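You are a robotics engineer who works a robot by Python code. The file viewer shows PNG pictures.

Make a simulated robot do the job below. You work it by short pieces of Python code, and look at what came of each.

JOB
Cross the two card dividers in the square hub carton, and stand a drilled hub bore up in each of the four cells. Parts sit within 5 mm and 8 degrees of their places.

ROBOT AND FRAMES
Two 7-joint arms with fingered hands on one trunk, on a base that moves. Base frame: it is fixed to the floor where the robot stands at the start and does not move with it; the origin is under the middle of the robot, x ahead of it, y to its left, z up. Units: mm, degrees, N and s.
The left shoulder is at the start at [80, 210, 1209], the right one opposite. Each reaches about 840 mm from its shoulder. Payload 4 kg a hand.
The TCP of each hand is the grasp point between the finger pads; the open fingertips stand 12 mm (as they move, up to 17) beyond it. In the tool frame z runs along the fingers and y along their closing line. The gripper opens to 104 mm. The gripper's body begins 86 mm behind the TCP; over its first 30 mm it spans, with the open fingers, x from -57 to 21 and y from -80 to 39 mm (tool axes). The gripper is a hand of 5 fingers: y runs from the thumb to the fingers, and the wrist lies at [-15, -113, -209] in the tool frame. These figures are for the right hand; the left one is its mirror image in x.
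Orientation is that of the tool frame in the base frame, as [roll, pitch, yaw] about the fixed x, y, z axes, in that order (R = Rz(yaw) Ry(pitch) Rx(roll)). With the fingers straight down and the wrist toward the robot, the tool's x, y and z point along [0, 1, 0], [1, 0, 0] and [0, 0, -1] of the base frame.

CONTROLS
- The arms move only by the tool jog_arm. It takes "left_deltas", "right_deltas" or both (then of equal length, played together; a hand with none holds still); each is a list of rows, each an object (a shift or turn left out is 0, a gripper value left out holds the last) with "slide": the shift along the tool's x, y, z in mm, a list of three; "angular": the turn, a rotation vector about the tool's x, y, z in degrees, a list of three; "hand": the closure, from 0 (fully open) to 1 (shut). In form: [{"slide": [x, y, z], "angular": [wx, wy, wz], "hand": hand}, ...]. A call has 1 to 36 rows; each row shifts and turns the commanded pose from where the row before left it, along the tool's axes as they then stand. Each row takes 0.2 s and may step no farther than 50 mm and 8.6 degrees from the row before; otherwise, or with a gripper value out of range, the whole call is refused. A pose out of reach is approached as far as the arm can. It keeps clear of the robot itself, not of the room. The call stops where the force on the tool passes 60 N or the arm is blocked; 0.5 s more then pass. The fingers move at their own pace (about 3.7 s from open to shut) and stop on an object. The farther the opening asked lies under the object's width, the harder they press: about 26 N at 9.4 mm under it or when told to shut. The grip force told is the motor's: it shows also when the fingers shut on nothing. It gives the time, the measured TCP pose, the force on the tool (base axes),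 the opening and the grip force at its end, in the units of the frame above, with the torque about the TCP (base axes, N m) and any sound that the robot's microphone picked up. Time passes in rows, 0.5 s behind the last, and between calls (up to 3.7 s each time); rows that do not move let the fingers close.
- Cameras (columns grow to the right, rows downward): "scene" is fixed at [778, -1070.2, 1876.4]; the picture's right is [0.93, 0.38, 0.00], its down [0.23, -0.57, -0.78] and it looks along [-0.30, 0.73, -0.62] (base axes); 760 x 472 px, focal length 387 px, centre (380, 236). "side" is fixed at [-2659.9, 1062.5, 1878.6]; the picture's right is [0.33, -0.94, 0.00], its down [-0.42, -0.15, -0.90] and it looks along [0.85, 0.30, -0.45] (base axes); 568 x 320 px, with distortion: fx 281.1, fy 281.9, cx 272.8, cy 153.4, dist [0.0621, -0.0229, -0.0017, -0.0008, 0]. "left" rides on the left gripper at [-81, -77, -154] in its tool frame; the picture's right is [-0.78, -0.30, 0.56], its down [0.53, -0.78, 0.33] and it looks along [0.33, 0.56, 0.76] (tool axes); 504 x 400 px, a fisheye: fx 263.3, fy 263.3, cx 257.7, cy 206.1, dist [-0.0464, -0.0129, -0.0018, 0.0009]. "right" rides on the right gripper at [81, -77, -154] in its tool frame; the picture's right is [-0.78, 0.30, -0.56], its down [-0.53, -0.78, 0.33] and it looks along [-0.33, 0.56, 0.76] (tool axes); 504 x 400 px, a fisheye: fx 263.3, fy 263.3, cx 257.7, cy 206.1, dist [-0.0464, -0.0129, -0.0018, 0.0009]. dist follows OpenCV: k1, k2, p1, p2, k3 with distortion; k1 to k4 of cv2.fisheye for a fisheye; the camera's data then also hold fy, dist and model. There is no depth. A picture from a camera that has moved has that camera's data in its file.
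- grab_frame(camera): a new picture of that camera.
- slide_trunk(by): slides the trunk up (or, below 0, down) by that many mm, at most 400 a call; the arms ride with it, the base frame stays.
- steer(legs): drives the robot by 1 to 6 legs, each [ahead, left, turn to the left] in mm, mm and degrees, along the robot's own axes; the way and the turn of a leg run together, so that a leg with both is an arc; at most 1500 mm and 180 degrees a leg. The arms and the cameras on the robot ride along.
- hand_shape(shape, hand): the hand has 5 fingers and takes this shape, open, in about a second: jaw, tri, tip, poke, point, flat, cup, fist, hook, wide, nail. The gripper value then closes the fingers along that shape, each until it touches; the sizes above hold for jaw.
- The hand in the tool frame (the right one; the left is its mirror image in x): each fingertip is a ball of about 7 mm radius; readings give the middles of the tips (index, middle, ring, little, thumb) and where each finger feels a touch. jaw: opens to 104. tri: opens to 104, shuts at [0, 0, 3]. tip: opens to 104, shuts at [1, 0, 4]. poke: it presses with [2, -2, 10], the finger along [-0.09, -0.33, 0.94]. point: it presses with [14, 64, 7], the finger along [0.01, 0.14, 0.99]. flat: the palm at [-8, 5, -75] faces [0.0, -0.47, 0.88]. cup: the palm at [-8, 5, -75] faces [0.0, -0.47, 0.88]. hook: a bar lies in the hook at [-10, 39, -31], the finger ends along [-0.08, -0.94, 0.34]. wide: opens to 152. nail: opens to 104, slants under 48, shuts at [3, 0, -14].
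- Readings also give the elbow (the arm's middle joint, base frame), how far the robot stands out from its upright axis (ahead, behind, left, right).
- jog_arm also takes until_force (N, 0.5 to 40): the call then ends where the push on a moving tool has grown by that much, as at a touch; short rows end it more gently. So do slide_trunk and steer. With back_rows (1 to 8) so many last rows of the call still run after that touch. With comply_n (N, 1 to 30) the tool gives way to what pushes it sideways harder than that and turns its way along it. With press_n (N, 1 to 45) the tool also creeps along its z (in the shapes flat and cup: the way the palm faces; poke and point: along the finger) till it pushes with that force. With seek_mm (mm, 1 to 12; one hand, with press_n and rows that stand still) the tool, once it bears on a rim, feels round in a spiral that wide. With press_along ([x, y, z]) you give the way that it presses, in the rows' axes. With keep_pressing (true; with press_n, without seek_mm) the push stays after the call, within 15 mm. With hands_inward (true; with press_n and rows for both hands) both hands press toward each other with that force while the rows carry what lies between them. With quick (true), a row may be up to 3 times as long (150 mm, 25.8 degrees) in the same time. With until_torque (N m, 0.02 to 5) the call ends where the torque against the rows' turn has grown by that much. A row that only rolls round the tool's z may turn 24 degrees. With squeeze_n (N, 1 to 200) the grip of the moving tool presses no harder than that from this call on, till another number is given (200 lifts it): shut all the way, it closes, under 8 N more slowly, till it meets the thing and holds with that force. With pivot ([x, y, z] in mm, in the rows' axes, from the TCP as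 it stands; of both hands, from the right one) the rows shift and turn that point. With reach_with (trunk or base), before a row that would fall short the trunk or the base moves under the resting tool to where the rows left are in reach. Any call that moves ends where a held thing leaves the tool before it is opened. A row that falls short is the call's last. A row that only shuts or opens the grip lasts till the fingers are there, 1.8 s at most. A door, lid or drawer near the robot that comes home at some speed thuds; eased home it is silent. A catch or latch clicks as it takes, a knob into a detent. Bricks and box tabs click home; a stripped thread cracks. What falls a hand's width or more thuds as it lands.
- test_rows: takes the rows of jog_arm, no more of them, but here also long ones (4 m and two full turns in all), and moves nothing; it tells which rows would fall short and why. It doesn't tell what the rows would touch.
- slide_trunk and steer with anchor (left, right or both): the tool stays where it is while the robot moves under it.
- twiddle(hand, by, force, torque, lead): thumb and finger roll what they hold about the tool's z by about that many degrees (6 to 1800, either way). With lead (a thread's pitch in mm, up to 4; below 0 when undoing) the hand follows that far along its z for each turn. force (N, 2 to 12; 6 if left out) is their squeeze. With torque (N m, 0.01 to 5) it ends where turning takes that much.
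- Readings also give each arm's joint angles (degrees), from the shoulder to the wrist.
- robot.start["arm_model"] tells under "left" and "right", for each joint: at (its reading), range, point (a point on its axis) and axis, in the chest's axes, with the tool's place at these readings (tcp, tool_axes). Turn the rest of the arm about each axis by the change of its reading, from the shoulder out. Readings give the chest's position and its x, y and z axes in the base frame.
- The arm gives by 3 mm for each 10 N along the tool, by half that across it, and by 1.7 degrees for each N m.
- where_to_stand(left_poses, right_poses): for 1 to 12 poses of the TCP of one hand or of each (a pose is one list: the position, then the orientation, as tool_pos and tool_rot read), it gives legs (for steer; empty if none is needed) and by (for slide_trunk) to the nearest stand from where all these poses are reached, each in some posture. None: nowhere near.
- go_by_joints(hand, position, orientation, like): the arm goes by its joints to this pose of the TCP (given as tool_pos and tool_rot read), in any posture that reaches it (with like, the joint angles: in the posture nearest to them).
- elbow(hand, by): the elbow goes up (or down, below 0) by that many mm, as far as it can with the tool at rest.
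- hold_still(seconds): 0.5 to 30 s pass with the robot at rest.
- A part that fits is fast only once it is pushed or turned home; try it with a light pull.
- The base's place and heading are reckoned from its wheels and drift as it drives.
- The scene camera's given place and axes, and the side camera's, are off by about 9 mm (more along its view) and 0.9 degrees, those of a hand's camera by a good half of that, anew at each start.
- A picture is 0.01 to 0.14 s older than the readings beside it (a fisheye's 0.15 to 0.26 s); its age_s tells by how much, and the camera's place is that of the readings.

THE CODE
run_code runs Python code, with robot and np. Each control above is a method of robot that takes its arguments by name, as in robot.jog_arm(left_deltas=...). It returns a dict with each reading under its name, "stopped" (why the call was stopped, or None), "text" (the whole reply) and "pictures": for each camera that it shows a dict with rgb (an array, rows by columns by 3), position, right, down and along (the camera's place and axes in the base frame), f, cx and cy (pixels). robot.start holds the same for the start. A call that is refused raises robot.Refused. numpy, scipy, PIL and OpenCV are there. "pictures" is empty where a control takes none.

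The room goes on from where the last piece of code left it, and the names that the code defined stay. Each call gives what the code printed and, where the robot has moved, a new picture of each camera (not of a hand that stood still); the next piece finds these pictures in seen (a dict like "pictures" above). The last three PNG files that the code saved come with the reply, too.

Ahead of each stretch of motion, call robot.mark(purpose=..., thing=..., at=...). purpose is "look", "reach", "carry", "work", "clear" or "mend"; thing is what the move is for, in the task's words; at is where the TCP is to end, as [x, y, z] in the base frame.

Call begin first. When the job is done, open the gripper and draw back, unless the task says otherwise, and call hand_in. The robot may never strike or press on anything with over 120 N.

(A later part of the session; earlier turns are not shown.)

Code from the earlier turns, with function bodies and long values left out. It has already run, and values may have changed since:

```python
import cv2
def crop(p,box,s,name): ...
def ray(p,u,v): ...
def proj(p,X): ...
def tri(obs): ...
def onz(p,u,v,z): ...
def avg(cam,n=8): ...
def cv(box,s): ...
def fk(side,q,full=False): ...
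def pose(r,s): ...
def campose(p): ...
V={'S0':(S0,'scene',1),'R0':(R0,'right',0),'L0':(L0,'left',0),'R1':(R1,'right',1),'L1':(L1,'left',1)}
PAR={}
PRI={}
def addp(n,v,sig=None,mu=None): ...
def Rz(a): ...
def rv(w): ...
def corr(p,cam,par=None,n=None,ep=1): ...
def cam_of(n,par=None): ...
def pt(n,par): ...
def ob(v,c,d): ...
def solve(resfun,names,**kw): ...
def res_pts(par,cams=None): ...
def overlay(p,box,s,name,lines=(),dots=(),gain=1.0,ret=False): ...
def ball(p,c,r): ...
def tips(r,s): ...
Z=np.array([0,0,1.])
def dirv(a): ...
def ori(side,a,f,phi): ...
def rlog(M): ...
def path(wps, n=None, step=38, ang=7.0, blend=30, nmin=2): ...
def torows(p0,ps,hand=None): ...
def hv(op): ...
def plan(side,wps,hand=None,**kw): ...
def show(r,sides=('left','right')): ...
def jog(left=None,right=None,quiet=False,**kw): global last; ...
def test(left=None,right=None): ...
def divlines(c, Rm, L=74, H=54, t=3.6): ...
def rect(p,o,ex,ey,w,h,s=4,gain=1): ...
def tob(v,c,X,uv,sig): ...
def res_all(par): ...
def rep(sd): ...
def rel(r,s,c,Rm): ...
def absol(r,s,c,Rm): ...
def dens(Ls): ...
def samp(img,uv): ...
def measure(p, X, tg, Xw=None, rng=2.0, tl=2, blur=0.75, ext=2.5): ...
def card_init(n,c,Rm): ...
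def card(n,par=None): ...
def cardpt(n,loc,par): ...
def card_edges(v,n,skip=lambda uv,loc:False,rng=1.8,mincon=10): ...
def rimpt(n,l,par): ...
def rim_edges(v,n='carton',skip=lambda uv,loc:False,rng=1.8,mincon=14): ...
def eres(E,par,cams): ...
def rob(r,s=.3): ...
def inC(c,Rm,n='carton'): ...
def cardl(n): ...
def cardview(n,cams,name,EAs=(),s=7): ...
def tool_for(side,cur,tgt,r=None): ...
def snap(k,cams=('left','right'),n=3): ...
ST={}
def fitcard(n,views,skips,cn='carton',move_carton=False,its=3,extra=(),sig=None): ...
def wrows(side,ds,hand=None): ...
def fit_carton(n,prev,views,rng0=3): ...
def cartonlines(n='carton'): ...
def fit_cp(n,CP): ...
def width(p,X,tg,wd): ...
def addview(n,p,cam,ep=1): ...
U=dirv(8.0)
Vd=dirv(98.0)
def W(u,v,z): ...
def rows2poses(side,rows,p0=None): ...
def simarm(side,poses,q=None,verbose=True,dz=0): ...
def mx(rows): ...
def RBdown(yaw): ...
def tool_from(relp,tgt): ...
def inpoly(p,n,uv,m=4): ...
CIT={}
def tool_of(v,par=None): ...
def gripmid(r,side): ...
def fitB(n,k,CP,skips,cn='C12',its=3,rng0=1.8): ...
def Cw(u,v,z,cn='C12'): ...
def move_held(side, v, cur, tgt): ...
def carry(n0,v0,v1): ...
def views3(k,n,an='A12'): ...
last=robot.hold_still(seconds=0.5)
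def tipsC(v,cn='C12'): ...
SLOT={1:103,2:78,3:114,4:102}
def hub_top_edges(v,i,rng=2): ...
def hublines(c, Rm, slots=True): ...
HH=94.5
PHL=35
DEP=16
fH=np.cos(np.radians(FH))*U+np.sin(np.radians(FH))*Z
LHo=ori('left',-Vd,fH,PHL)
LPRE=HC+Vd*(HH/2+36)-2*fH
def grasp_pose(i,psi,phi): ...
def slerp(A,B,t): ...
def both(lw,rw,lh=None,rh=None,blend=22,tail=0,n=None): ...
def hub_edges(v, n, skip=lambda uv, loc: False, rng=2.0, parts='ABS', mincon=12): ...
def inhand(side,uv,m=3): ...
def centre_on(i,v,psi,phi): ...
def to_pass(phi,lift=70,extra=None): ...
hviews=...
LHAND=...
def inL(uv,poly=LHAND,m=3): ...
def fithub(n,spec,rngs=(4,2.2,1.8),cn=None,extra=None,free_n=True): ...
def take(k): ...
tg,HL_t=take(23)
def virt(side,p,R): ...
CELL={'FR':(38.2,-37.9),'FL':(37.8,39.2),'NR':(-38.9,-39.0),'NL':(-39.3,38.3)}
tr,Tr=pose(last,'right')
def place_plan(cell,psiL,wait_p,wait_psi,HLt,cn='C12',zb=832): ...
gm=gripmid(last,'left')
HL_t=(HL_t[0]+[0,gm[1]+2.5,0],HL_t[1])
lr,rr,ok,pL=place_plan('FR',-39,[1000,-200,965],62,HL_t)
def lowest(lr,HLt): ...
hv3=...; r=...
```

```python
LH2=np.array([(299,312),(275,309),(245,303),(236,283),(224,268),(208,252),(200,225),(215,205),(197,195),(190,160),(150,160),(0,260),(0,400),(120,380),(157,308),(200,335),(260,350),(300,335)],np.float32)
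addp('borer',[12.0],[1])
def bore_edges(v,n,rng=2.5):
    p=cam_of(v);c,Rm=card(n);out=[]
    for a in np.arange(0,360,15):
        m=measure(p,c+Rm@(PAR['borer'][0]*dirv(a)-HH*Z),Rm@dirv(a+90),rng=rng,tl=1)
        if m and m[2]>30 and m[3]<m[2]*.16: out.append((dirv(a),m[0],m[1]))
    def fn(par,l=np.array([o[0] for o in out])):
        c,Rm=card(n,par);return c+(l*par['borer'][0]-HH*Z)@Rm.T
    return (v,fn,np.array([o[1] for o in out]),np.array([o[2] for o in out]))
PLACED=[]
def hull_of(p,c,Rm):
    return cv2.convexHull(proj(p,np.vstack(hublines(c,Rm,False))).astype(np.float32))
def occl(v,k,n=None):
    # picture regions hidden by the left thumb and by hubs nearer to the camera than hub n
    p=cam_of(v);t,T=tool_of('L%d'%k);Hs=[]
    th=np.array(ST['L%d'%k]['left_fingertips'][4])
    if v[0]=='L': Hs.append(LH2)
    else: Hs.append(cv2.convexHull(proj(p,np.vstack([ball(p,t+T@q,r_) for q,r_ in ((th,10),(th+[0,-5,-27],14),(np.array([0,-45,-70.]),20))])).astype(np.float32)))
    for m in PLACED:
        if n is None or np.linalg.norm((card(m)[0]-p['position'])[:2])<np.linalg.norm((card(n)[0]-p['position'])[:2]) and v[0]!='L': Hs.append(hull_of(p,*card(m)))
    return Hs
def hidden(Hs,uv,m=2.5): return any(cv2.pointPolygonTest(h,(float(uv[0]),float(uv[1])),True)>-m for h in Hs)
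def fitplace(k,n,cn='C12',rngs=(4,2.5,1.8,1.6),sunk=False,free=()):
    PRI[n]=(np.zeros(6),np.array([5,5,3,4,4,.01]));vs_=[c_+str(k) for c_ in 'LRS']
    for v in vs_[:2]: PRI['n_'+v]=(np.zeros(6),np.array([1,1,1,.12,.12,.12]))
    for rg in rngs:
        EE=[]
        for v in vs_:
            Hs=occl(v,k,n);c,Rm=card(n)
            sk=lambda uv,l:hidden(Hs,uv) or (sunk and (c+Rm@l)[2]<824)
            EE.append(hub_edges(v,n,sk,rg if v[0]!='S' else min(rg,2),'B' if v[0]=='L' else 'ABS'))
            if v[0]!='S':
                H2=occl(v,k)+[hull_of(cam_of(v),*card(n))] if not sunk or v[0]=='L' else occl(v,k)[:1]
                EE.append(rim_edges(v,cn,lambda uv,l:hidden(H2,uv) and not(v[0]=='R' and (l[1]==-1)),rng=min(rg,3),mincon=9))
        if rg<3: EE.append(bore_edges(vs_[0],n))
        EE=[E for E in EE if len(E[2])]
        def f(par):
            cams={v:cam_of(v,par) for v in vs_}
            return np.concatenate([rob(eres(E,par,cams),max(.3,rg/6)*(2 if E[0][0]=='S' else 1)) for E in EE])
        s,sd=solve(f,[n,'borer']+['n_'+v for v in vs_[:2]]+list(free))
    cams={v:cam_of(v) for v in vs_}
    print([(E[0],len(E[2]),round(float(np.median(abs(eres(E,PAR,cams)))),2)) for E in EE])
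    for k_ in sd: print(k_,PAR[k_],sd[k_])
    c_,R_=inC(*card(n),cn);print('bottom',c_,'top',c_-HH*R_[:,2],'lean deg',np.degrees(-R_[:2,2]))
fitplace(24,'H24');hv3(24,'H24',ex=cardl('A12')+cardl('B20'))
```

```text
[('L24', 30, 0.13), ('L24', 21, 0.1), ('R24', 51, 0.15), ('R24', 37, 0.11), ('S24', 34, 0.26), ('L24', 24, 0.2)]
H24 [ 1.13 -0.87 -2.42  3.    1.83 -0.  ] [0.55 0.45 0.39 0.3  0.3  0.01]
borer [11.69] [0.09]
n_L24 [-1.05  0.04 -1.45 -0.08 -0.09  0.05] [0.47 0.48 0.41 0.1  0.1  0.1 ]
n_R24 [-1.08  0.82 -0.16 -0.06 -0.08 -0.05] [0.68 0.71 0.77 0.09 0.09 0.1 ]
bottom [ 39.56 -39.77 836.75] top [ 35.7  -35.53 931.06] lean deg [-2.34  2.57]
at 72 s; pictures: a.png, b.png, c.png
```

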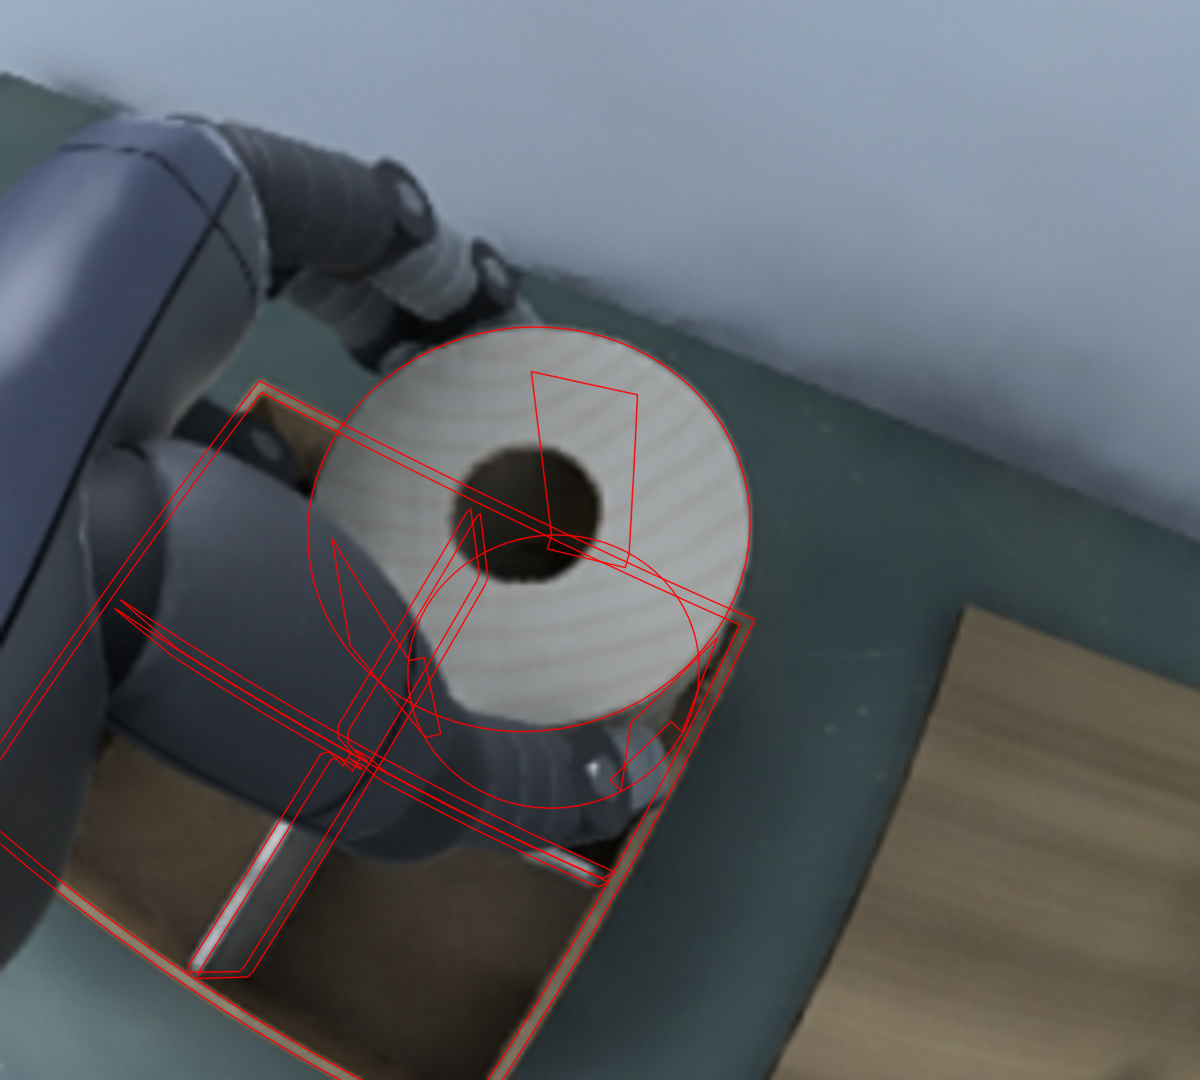

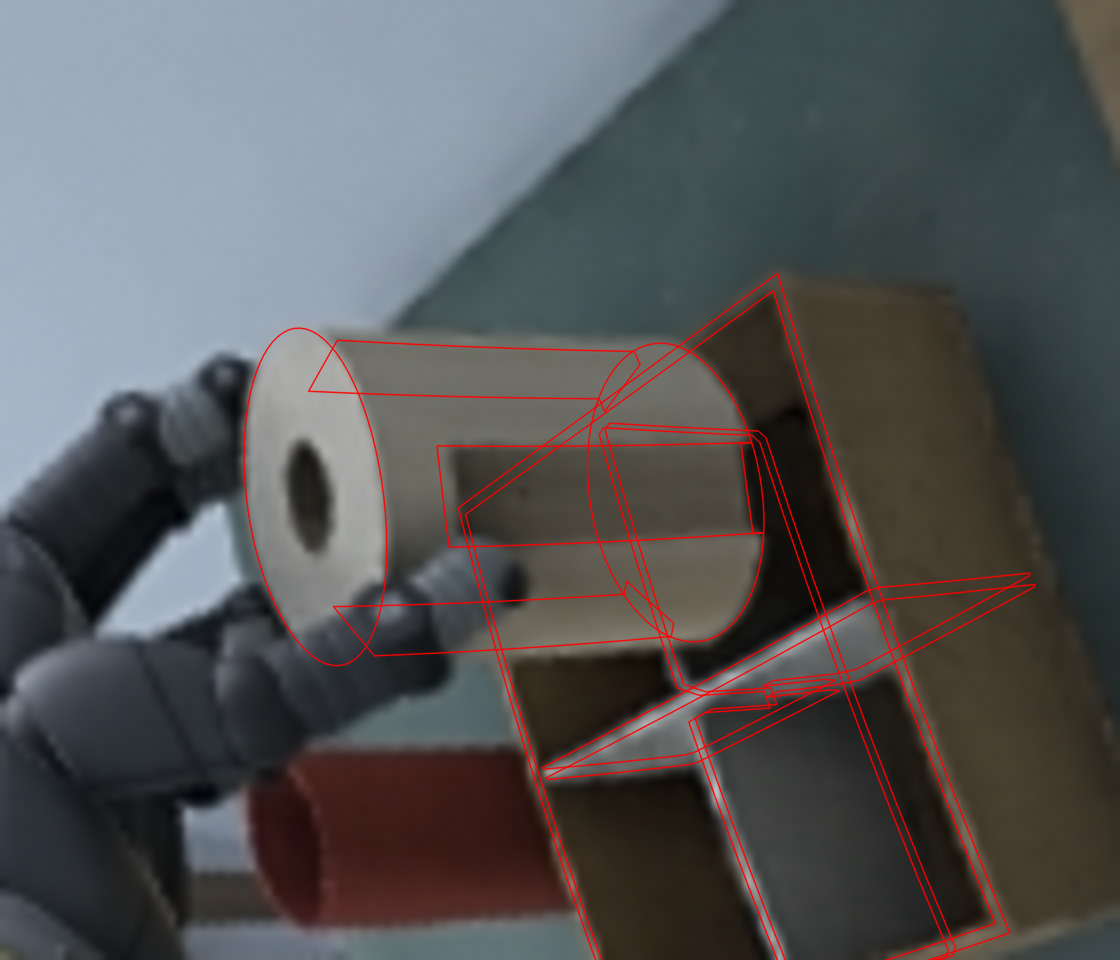

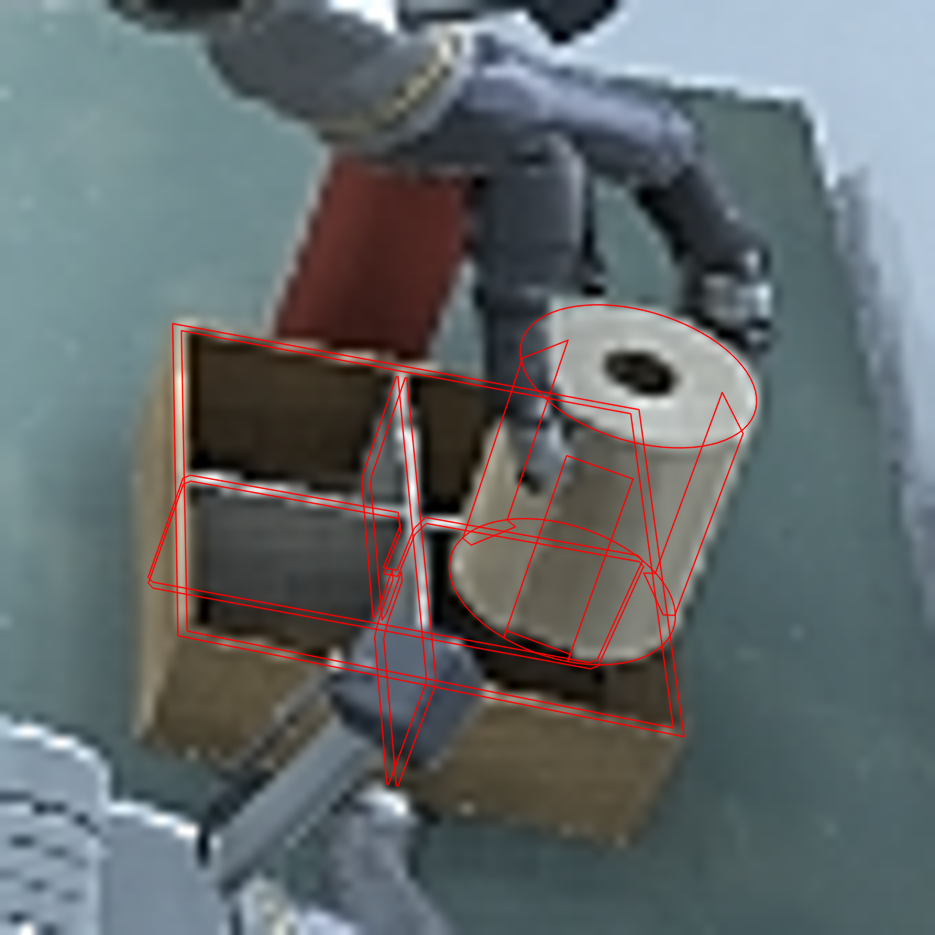

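```python
CELL={'FR':(38.8,-38.1),'FL':(38.2,39.3),'NR':(-38.9,-38.9),'NL':(-39.4,38.6)}
def upright(n,p):
    c,Rm=card(n);a=Rm[:,2];w=np.cross(a,-Z);return p,rv(np.degrees(w))@Rm
def to_mouth(k,cell,cn='C12',z=823):
    n='H%d'%k;tg=move_held('left','L%d'%k,card(n),upright(n,Cw(*CELL[cell],z,cn)))
    r=jog(left=plan('left',[tg],n=3)+[{},{}],quiet=True);print(r['stopped'],r['left_mean force'])
    snap(k+1,('left','right','scene'));card_init('H%d'%(k+1),*carry(n,'L%d'%k,'L%d'%(k+1)))
    fitplace(k+1,'H%d'%(k+1),cn,rngs=(3,2,1.6))
to_mouth(24,'FR');hv3(25,'H25')
```

```text
None [-0.32, 0.11, 0.21]
[('L25', 30, 0.22), ('L25', 23, 0.07), ('R25', 49, 0.12), ('R25', 31, 0.05), ('S25', 32, 0.19), ('L25', 24, 0.2)]
H25 [ 0.69 -0.14 -0.46  0.16  0.05  0.  ] [0.61 0.47 0.4  0.3  0.32 0.01]
borer [11.71] [0.09]
n_L25 [ 0.4  -0.12 -0.94 -0.07 -0.04 -0.01] [0.46 0.48 0.39 0.1  0.1  0.1 ]
n_R25 [-1.21  1.12  0.1  -0.06 -0.1  -0.04] [0.68 0.71 0.77 0.09 0.09 0.1 ]
bottom [ 38.89 -39.26 821.27] top [ 38.47 -39.56 915.74] lean deg [-0.25 -0.18]
at 73 s; pictures: scene, left, side, a.png, b.png, c.png
```

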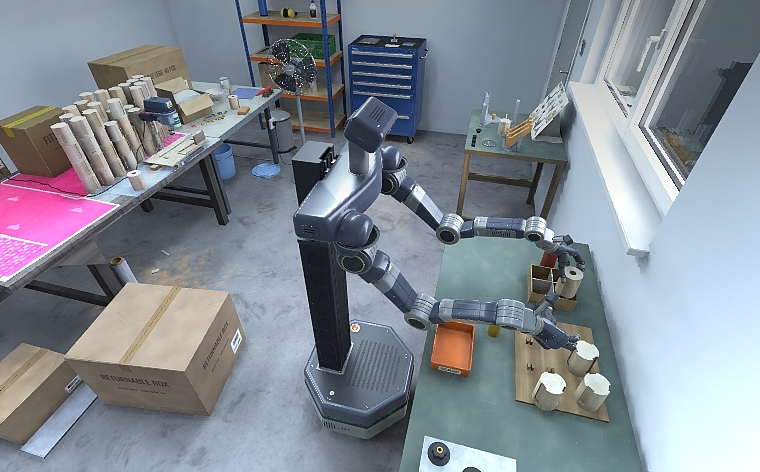

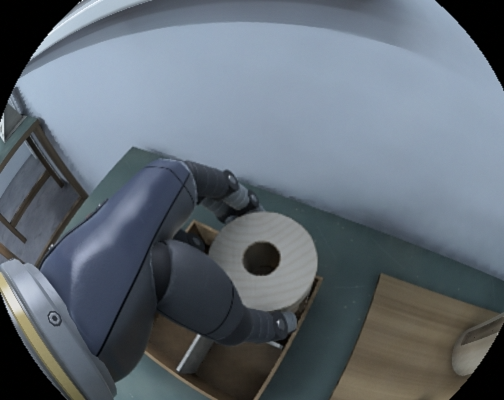

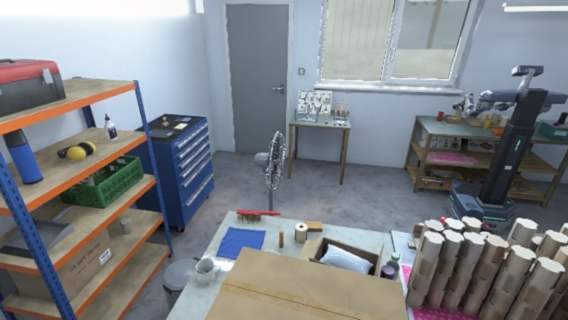

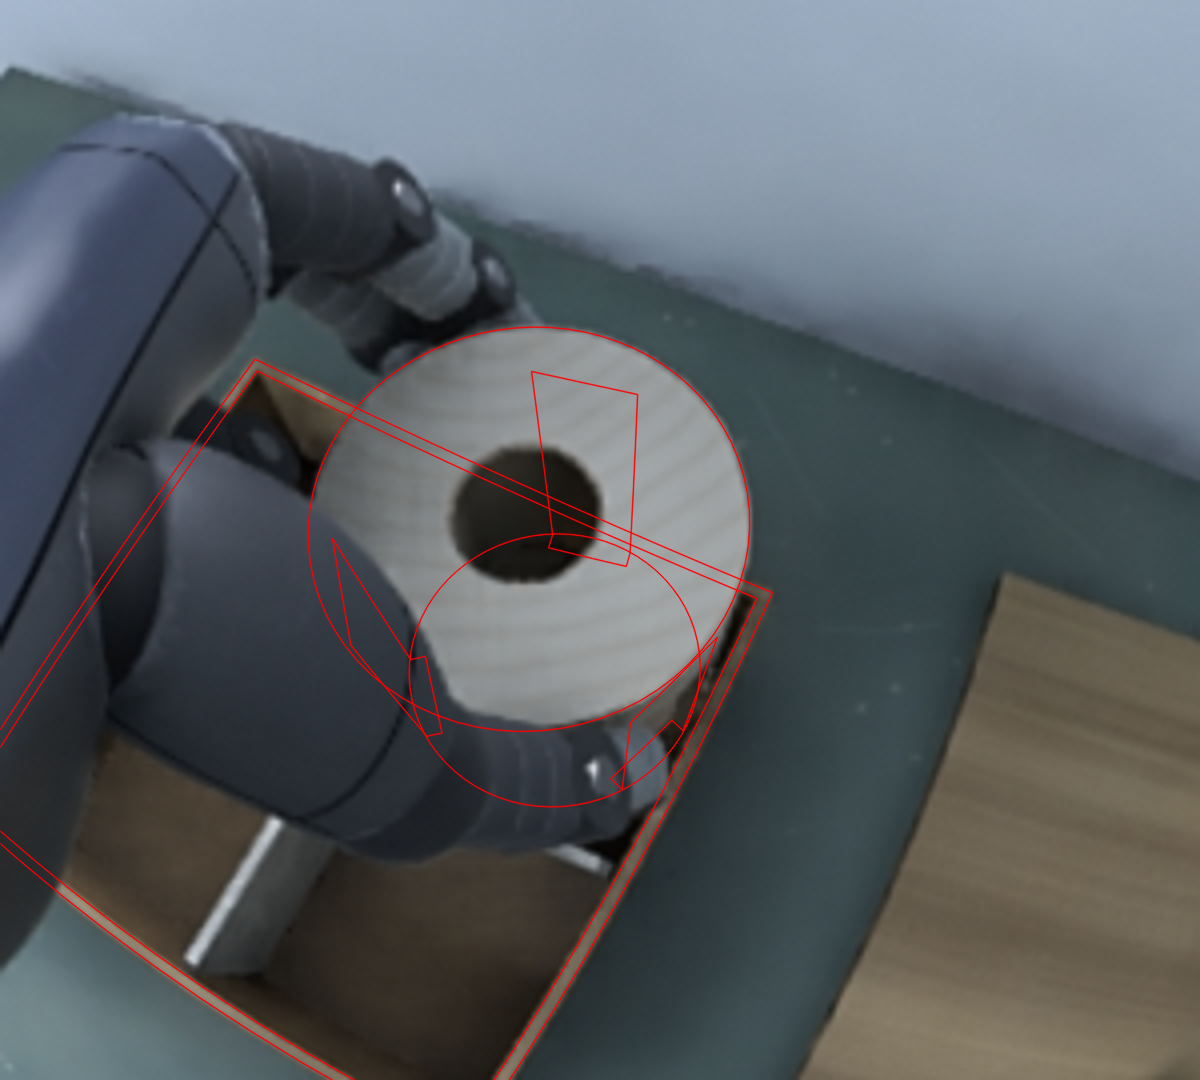

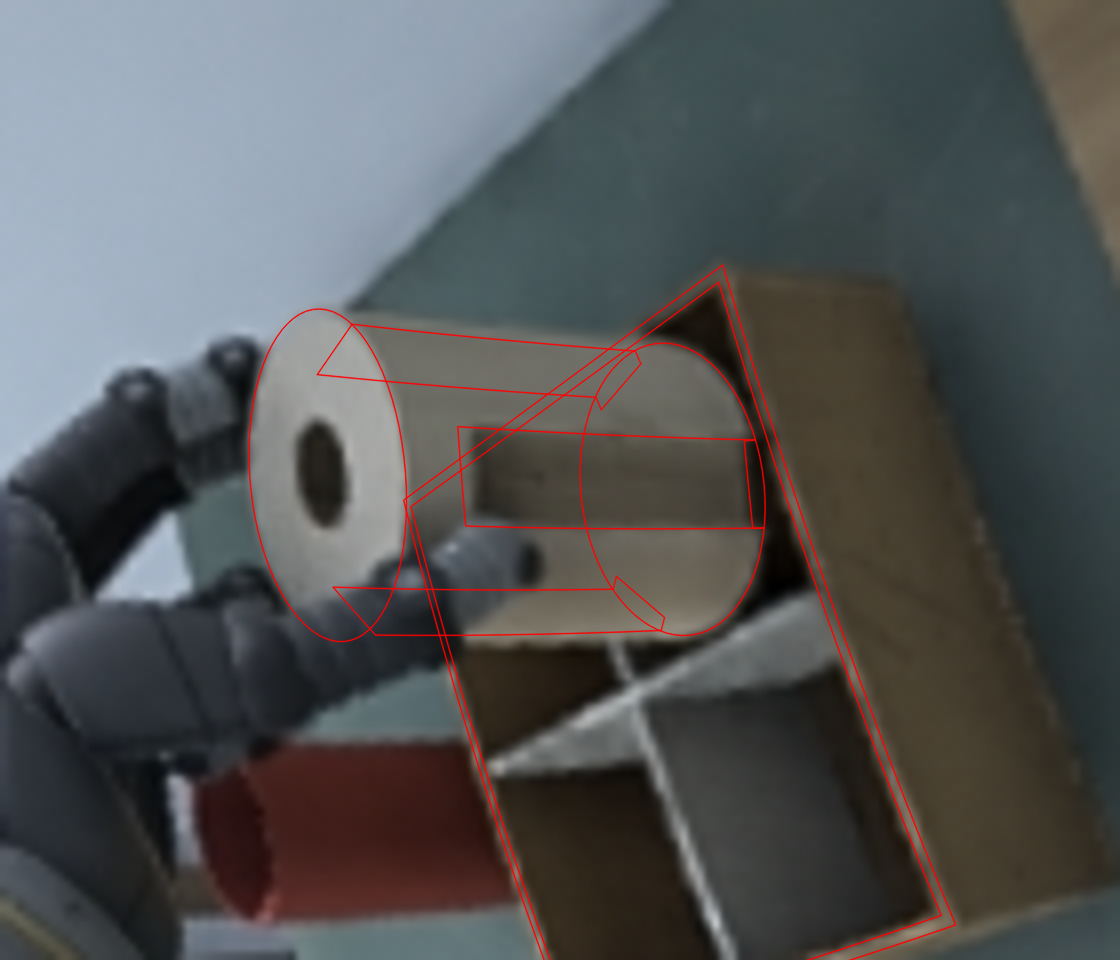

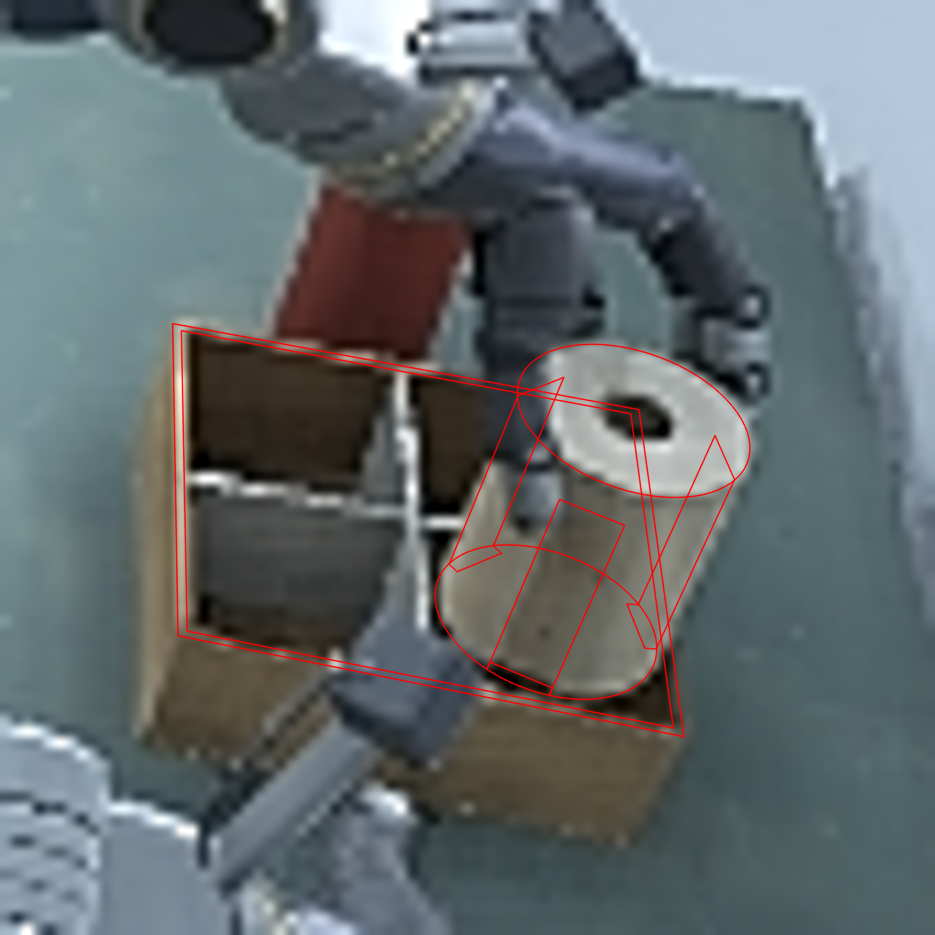

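```python
def sink(k,cell,cn='C12'):
    c_,R_=inC(*card('H%d'%k),cn);mid=c_-20*R_[:,2];Q=Rz(PAR[cn][2]);d=np.array(CELL[cell])-mid[:2];tot=c_[2]-765.8
    first=min(1.0,max(0,c_[2]-821));n=9;main=(tot-first-5.5-5.5)/n
    ds=[Q@[d[0],d[1],-first],[0,0,-2.5],[0,0,-3]]+[[0,0,-main]]*n+[[0,0,-2.5],[0,0,-1.5]]+[[0,0,-1]]*4
    z0=pose(last,'left')[0][2]
    r=jog(left=wrows('left',ds),until_force=3.5,quiet=True)
    print(r['stopped'],r['left_contact_force'],'sank',z0-pose(r,'left')[0][2],'of',tot,r['left_opening']);return z0-pose(r,'left')[0][2]-tot
e=sink(25,'FR')
snap(26,('left','right','scene'));card_init('H26',*carry('H25','L25','L26'));hv3(26,'H26')
```

```text
None [1.5, 0.0, 1.8] sank 57.700000000000045 of 55.47390919756788 62.4
at 78 s; pictures: scene, left, side, a.png, b.png, c.png
```

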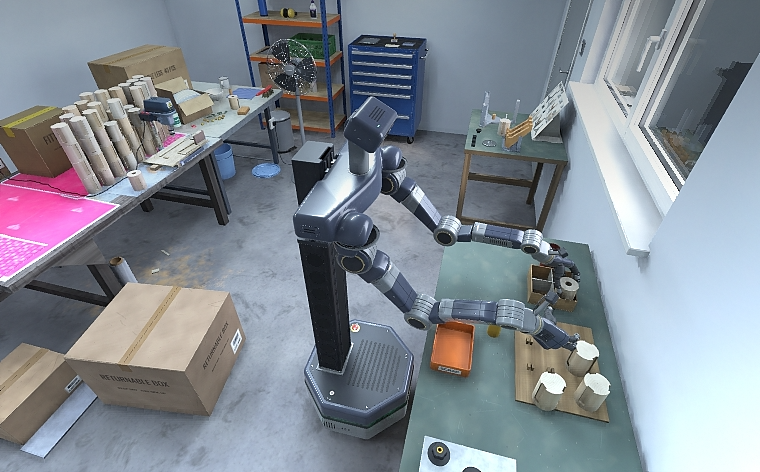

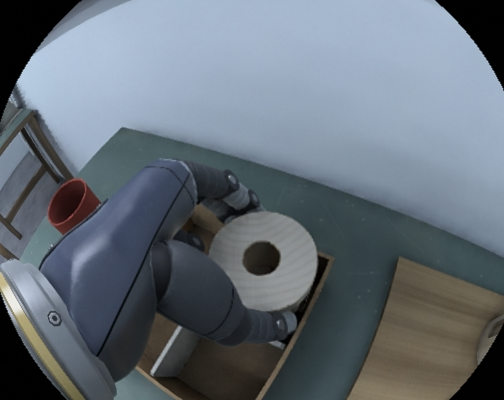

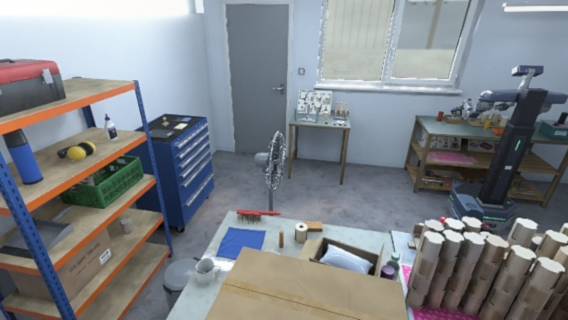

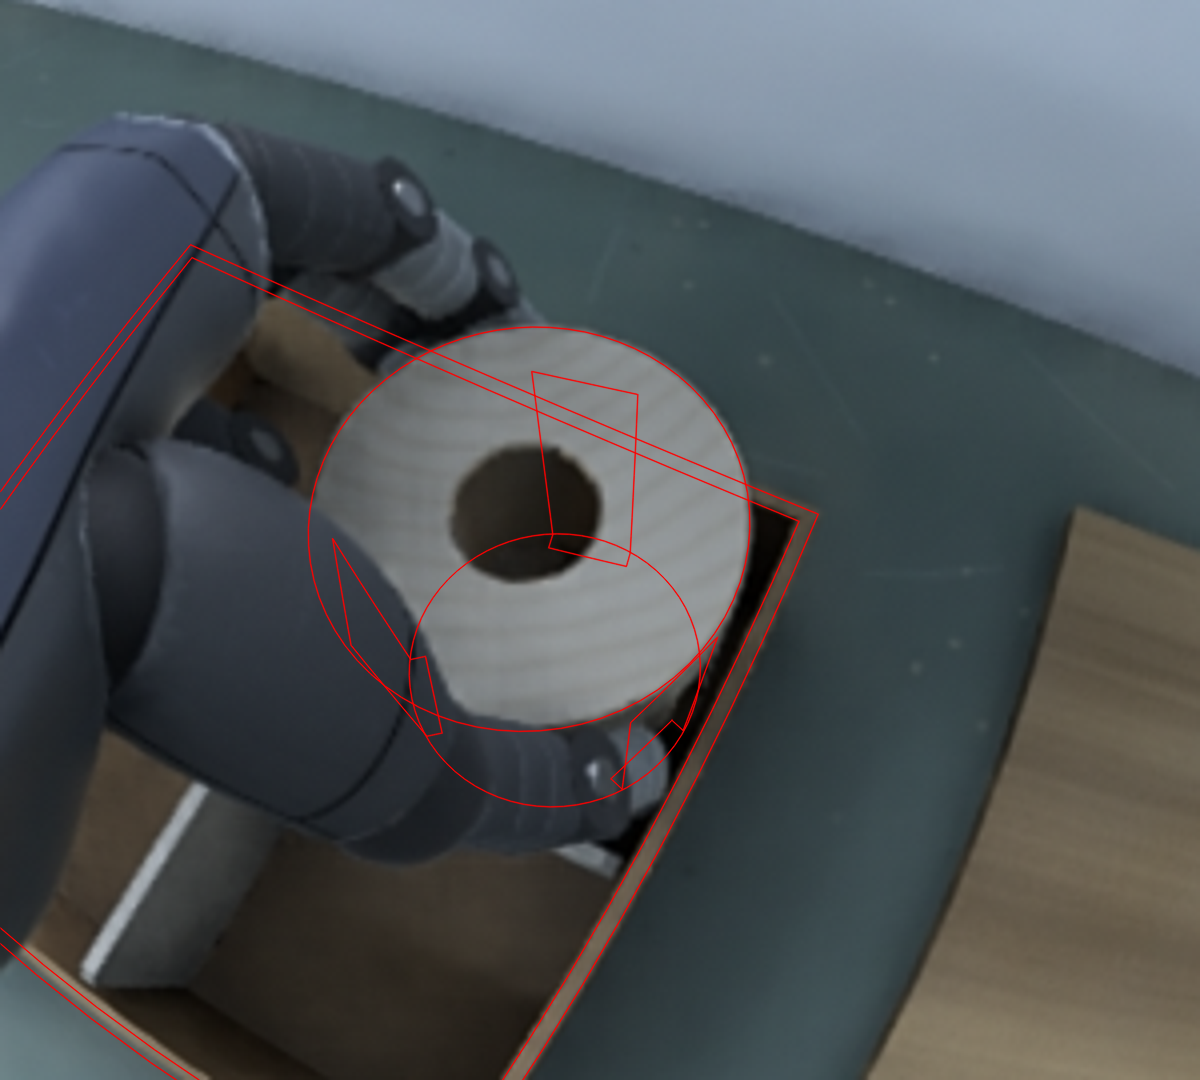

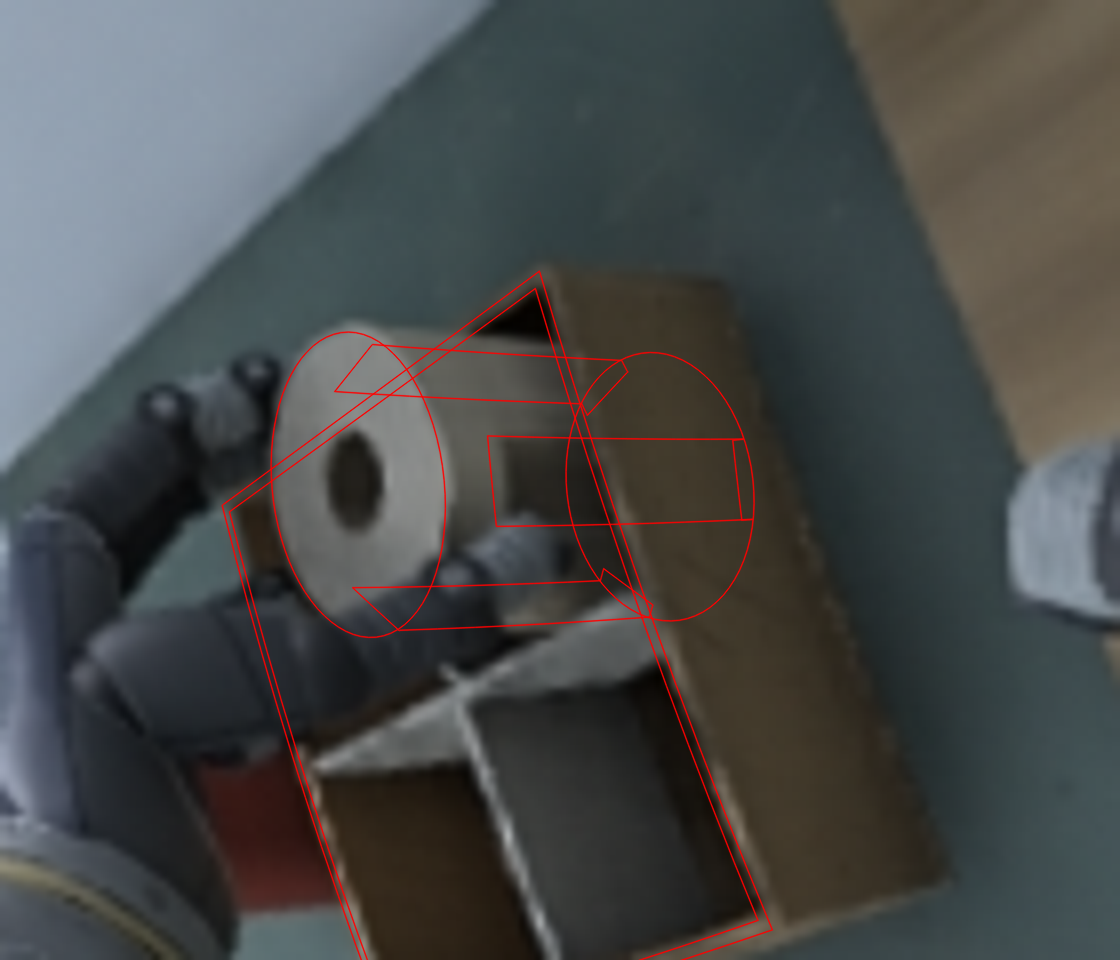

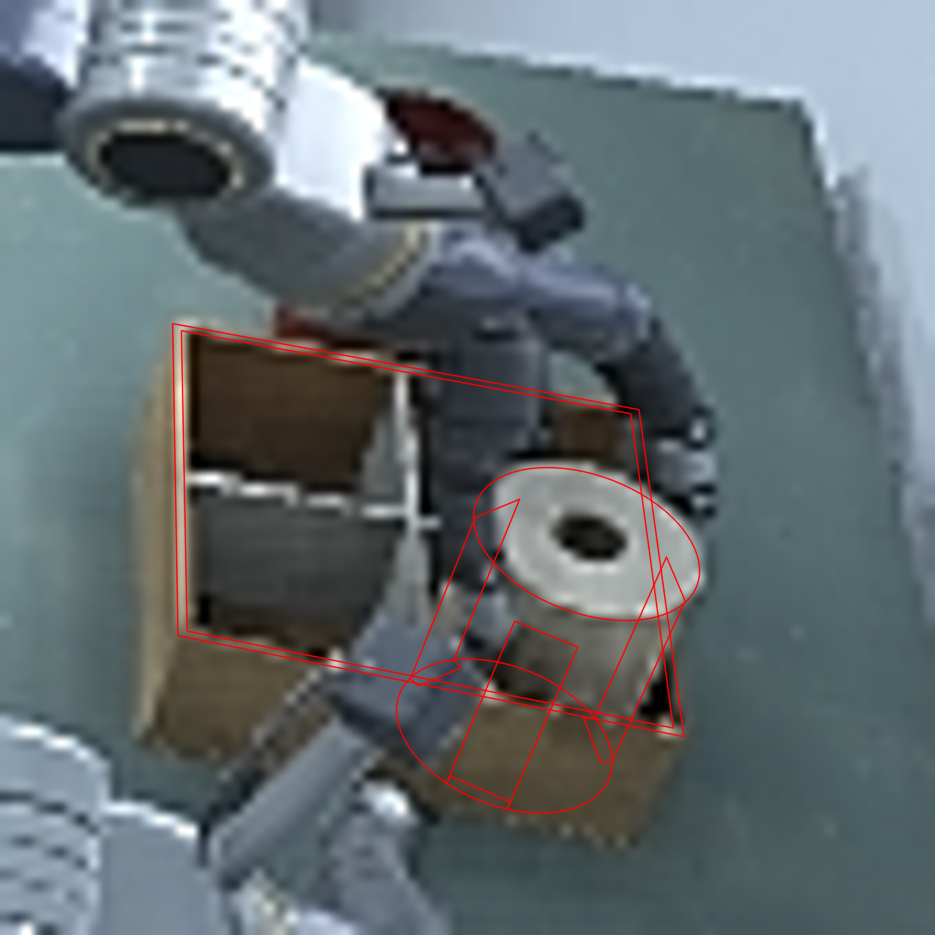

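```python
def grasp_pose(i,psi,phi):
    f=dirv(psi);T=ori('right',-Z,f,phi);return pt('hub%d'%i,PAR)-DEP*Z-2*f+2.3*T[:,1],T
def release_and_next(prev,nxt,i,psi,phi,op=82):
    tl,Tl=pose(last,'left')
    robot.mark(purpose="clear",thing=prev,at=[float(x) for x in tl+60*Z])
    r=jog(left=[{'slide':[0,-1.5,0],'hand':hv(op)},{},{}],quiet=True);print(r['stopped'],r['left_opening'],r['left_contact_force'],r.get('left_touch'))
    tl,Tl=pose(last,'left');pG,TG=grasp_pose(i,psi,phi)
    lw=[(tl+62*Z,slerp(Tl,LHo,.02)),(LPRE+40*Vd,LHo)];rw=[(pG+64*Z,TG),(pG,TG)]
    n=max(len(plan('left',lw,blend=22)),len(plan('right',rw,blend=22)))
    lr,rr,ok=both(lw,rw,[None]*3+[hv(88)]*(n-3),None,tail=1,n=n)
    if not ok or r['stopped']: return None
    robot.mark(purpose="reach",thing=nxt,at=[float(x) for x in pG])
    r=jog(lr,rr,quiet=True);print(r['stopped'],r['right_contact_force'],r['right_joint angles']);return r
def centre_on(i,v,psi,phi):
    n='H%d_%s'%(i,v);card_init(n,pt('hub%d'%i,PAR),Rz(SLOT[i]));PRI[n]=(np.zeros(6),np.array([3,3,2,.01,.01,.01]))
    for rg in (4,2,1.8):
        E=hub_edges(v,n,lambda uv,l:inhand('right',uv),rg,'A',25);cams={v:cam_of(v)}
        s,sd=solve(lambda par:rob(eres(E,par,cams),rg/5),[n])
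    print(n,PAR[n],sd[n],len(E[2]),np.median(abs(eres(E,PAR,cams))))
    t,T=tool_of(v);f=dirv(psi);d=card(n)[0]-DEP*Z-2*f+2.3*T[:,1]-t;print('shift',d)
    p=cam_of(v);overlay(p,(150,120,430,400),4,'a.png',hublines(*card(n)));return n,d
r=release_and_next("first drilled hub","second drilled hub",4,38,40)
if r:
    snap(27,('left','right','scene'));n4,d=centre_on(4,'R27',38,40)
    overlay(cam_of('L27'),(70,0,270,180),6,'b.png',gain=1.2)
```

```text
None 82.2 [0.3, -0.3, -0.4] None
(18, np.float64(27.7), np.float64(6.6)) (18, np.float64(16.5), np.float64(3.0))
left err 0.0 tube clr 89 elbow z 891 wrist z 1025 
  min [-13.  34.  -5.  39. -13. -78.  65.] max [ -5.  59.  35.  88.  48. -52.  91.] end [-13.  34.  35.  88.  48. -77.  91.]
right err 0.0 tube clr 152 elbow z 888 wrist z 1000 
  min [ -2.  33.  13.  76. -12. -76.  56.] max [  2.  45.  20.  81.  18. -56.  59.] end [  2.  33.  13.  76. -12. -56.  59.]
every row is in reach
None [0.3, -0.6, 0.6] [2.3, 32.9, 13.2, 76.2, -10.6, -56.0, 58.2]
H4_R27 [-1.6   1.08 -0.05 -0.    0.    0.  ] [0.25 0.4  0.56 0.01 0.01 0.01] 23 0.15454582529391336
shift [-1.62 -0.86  1.19]
at 84 s; pictures: scene, right, left, side, a.png, b.png
```

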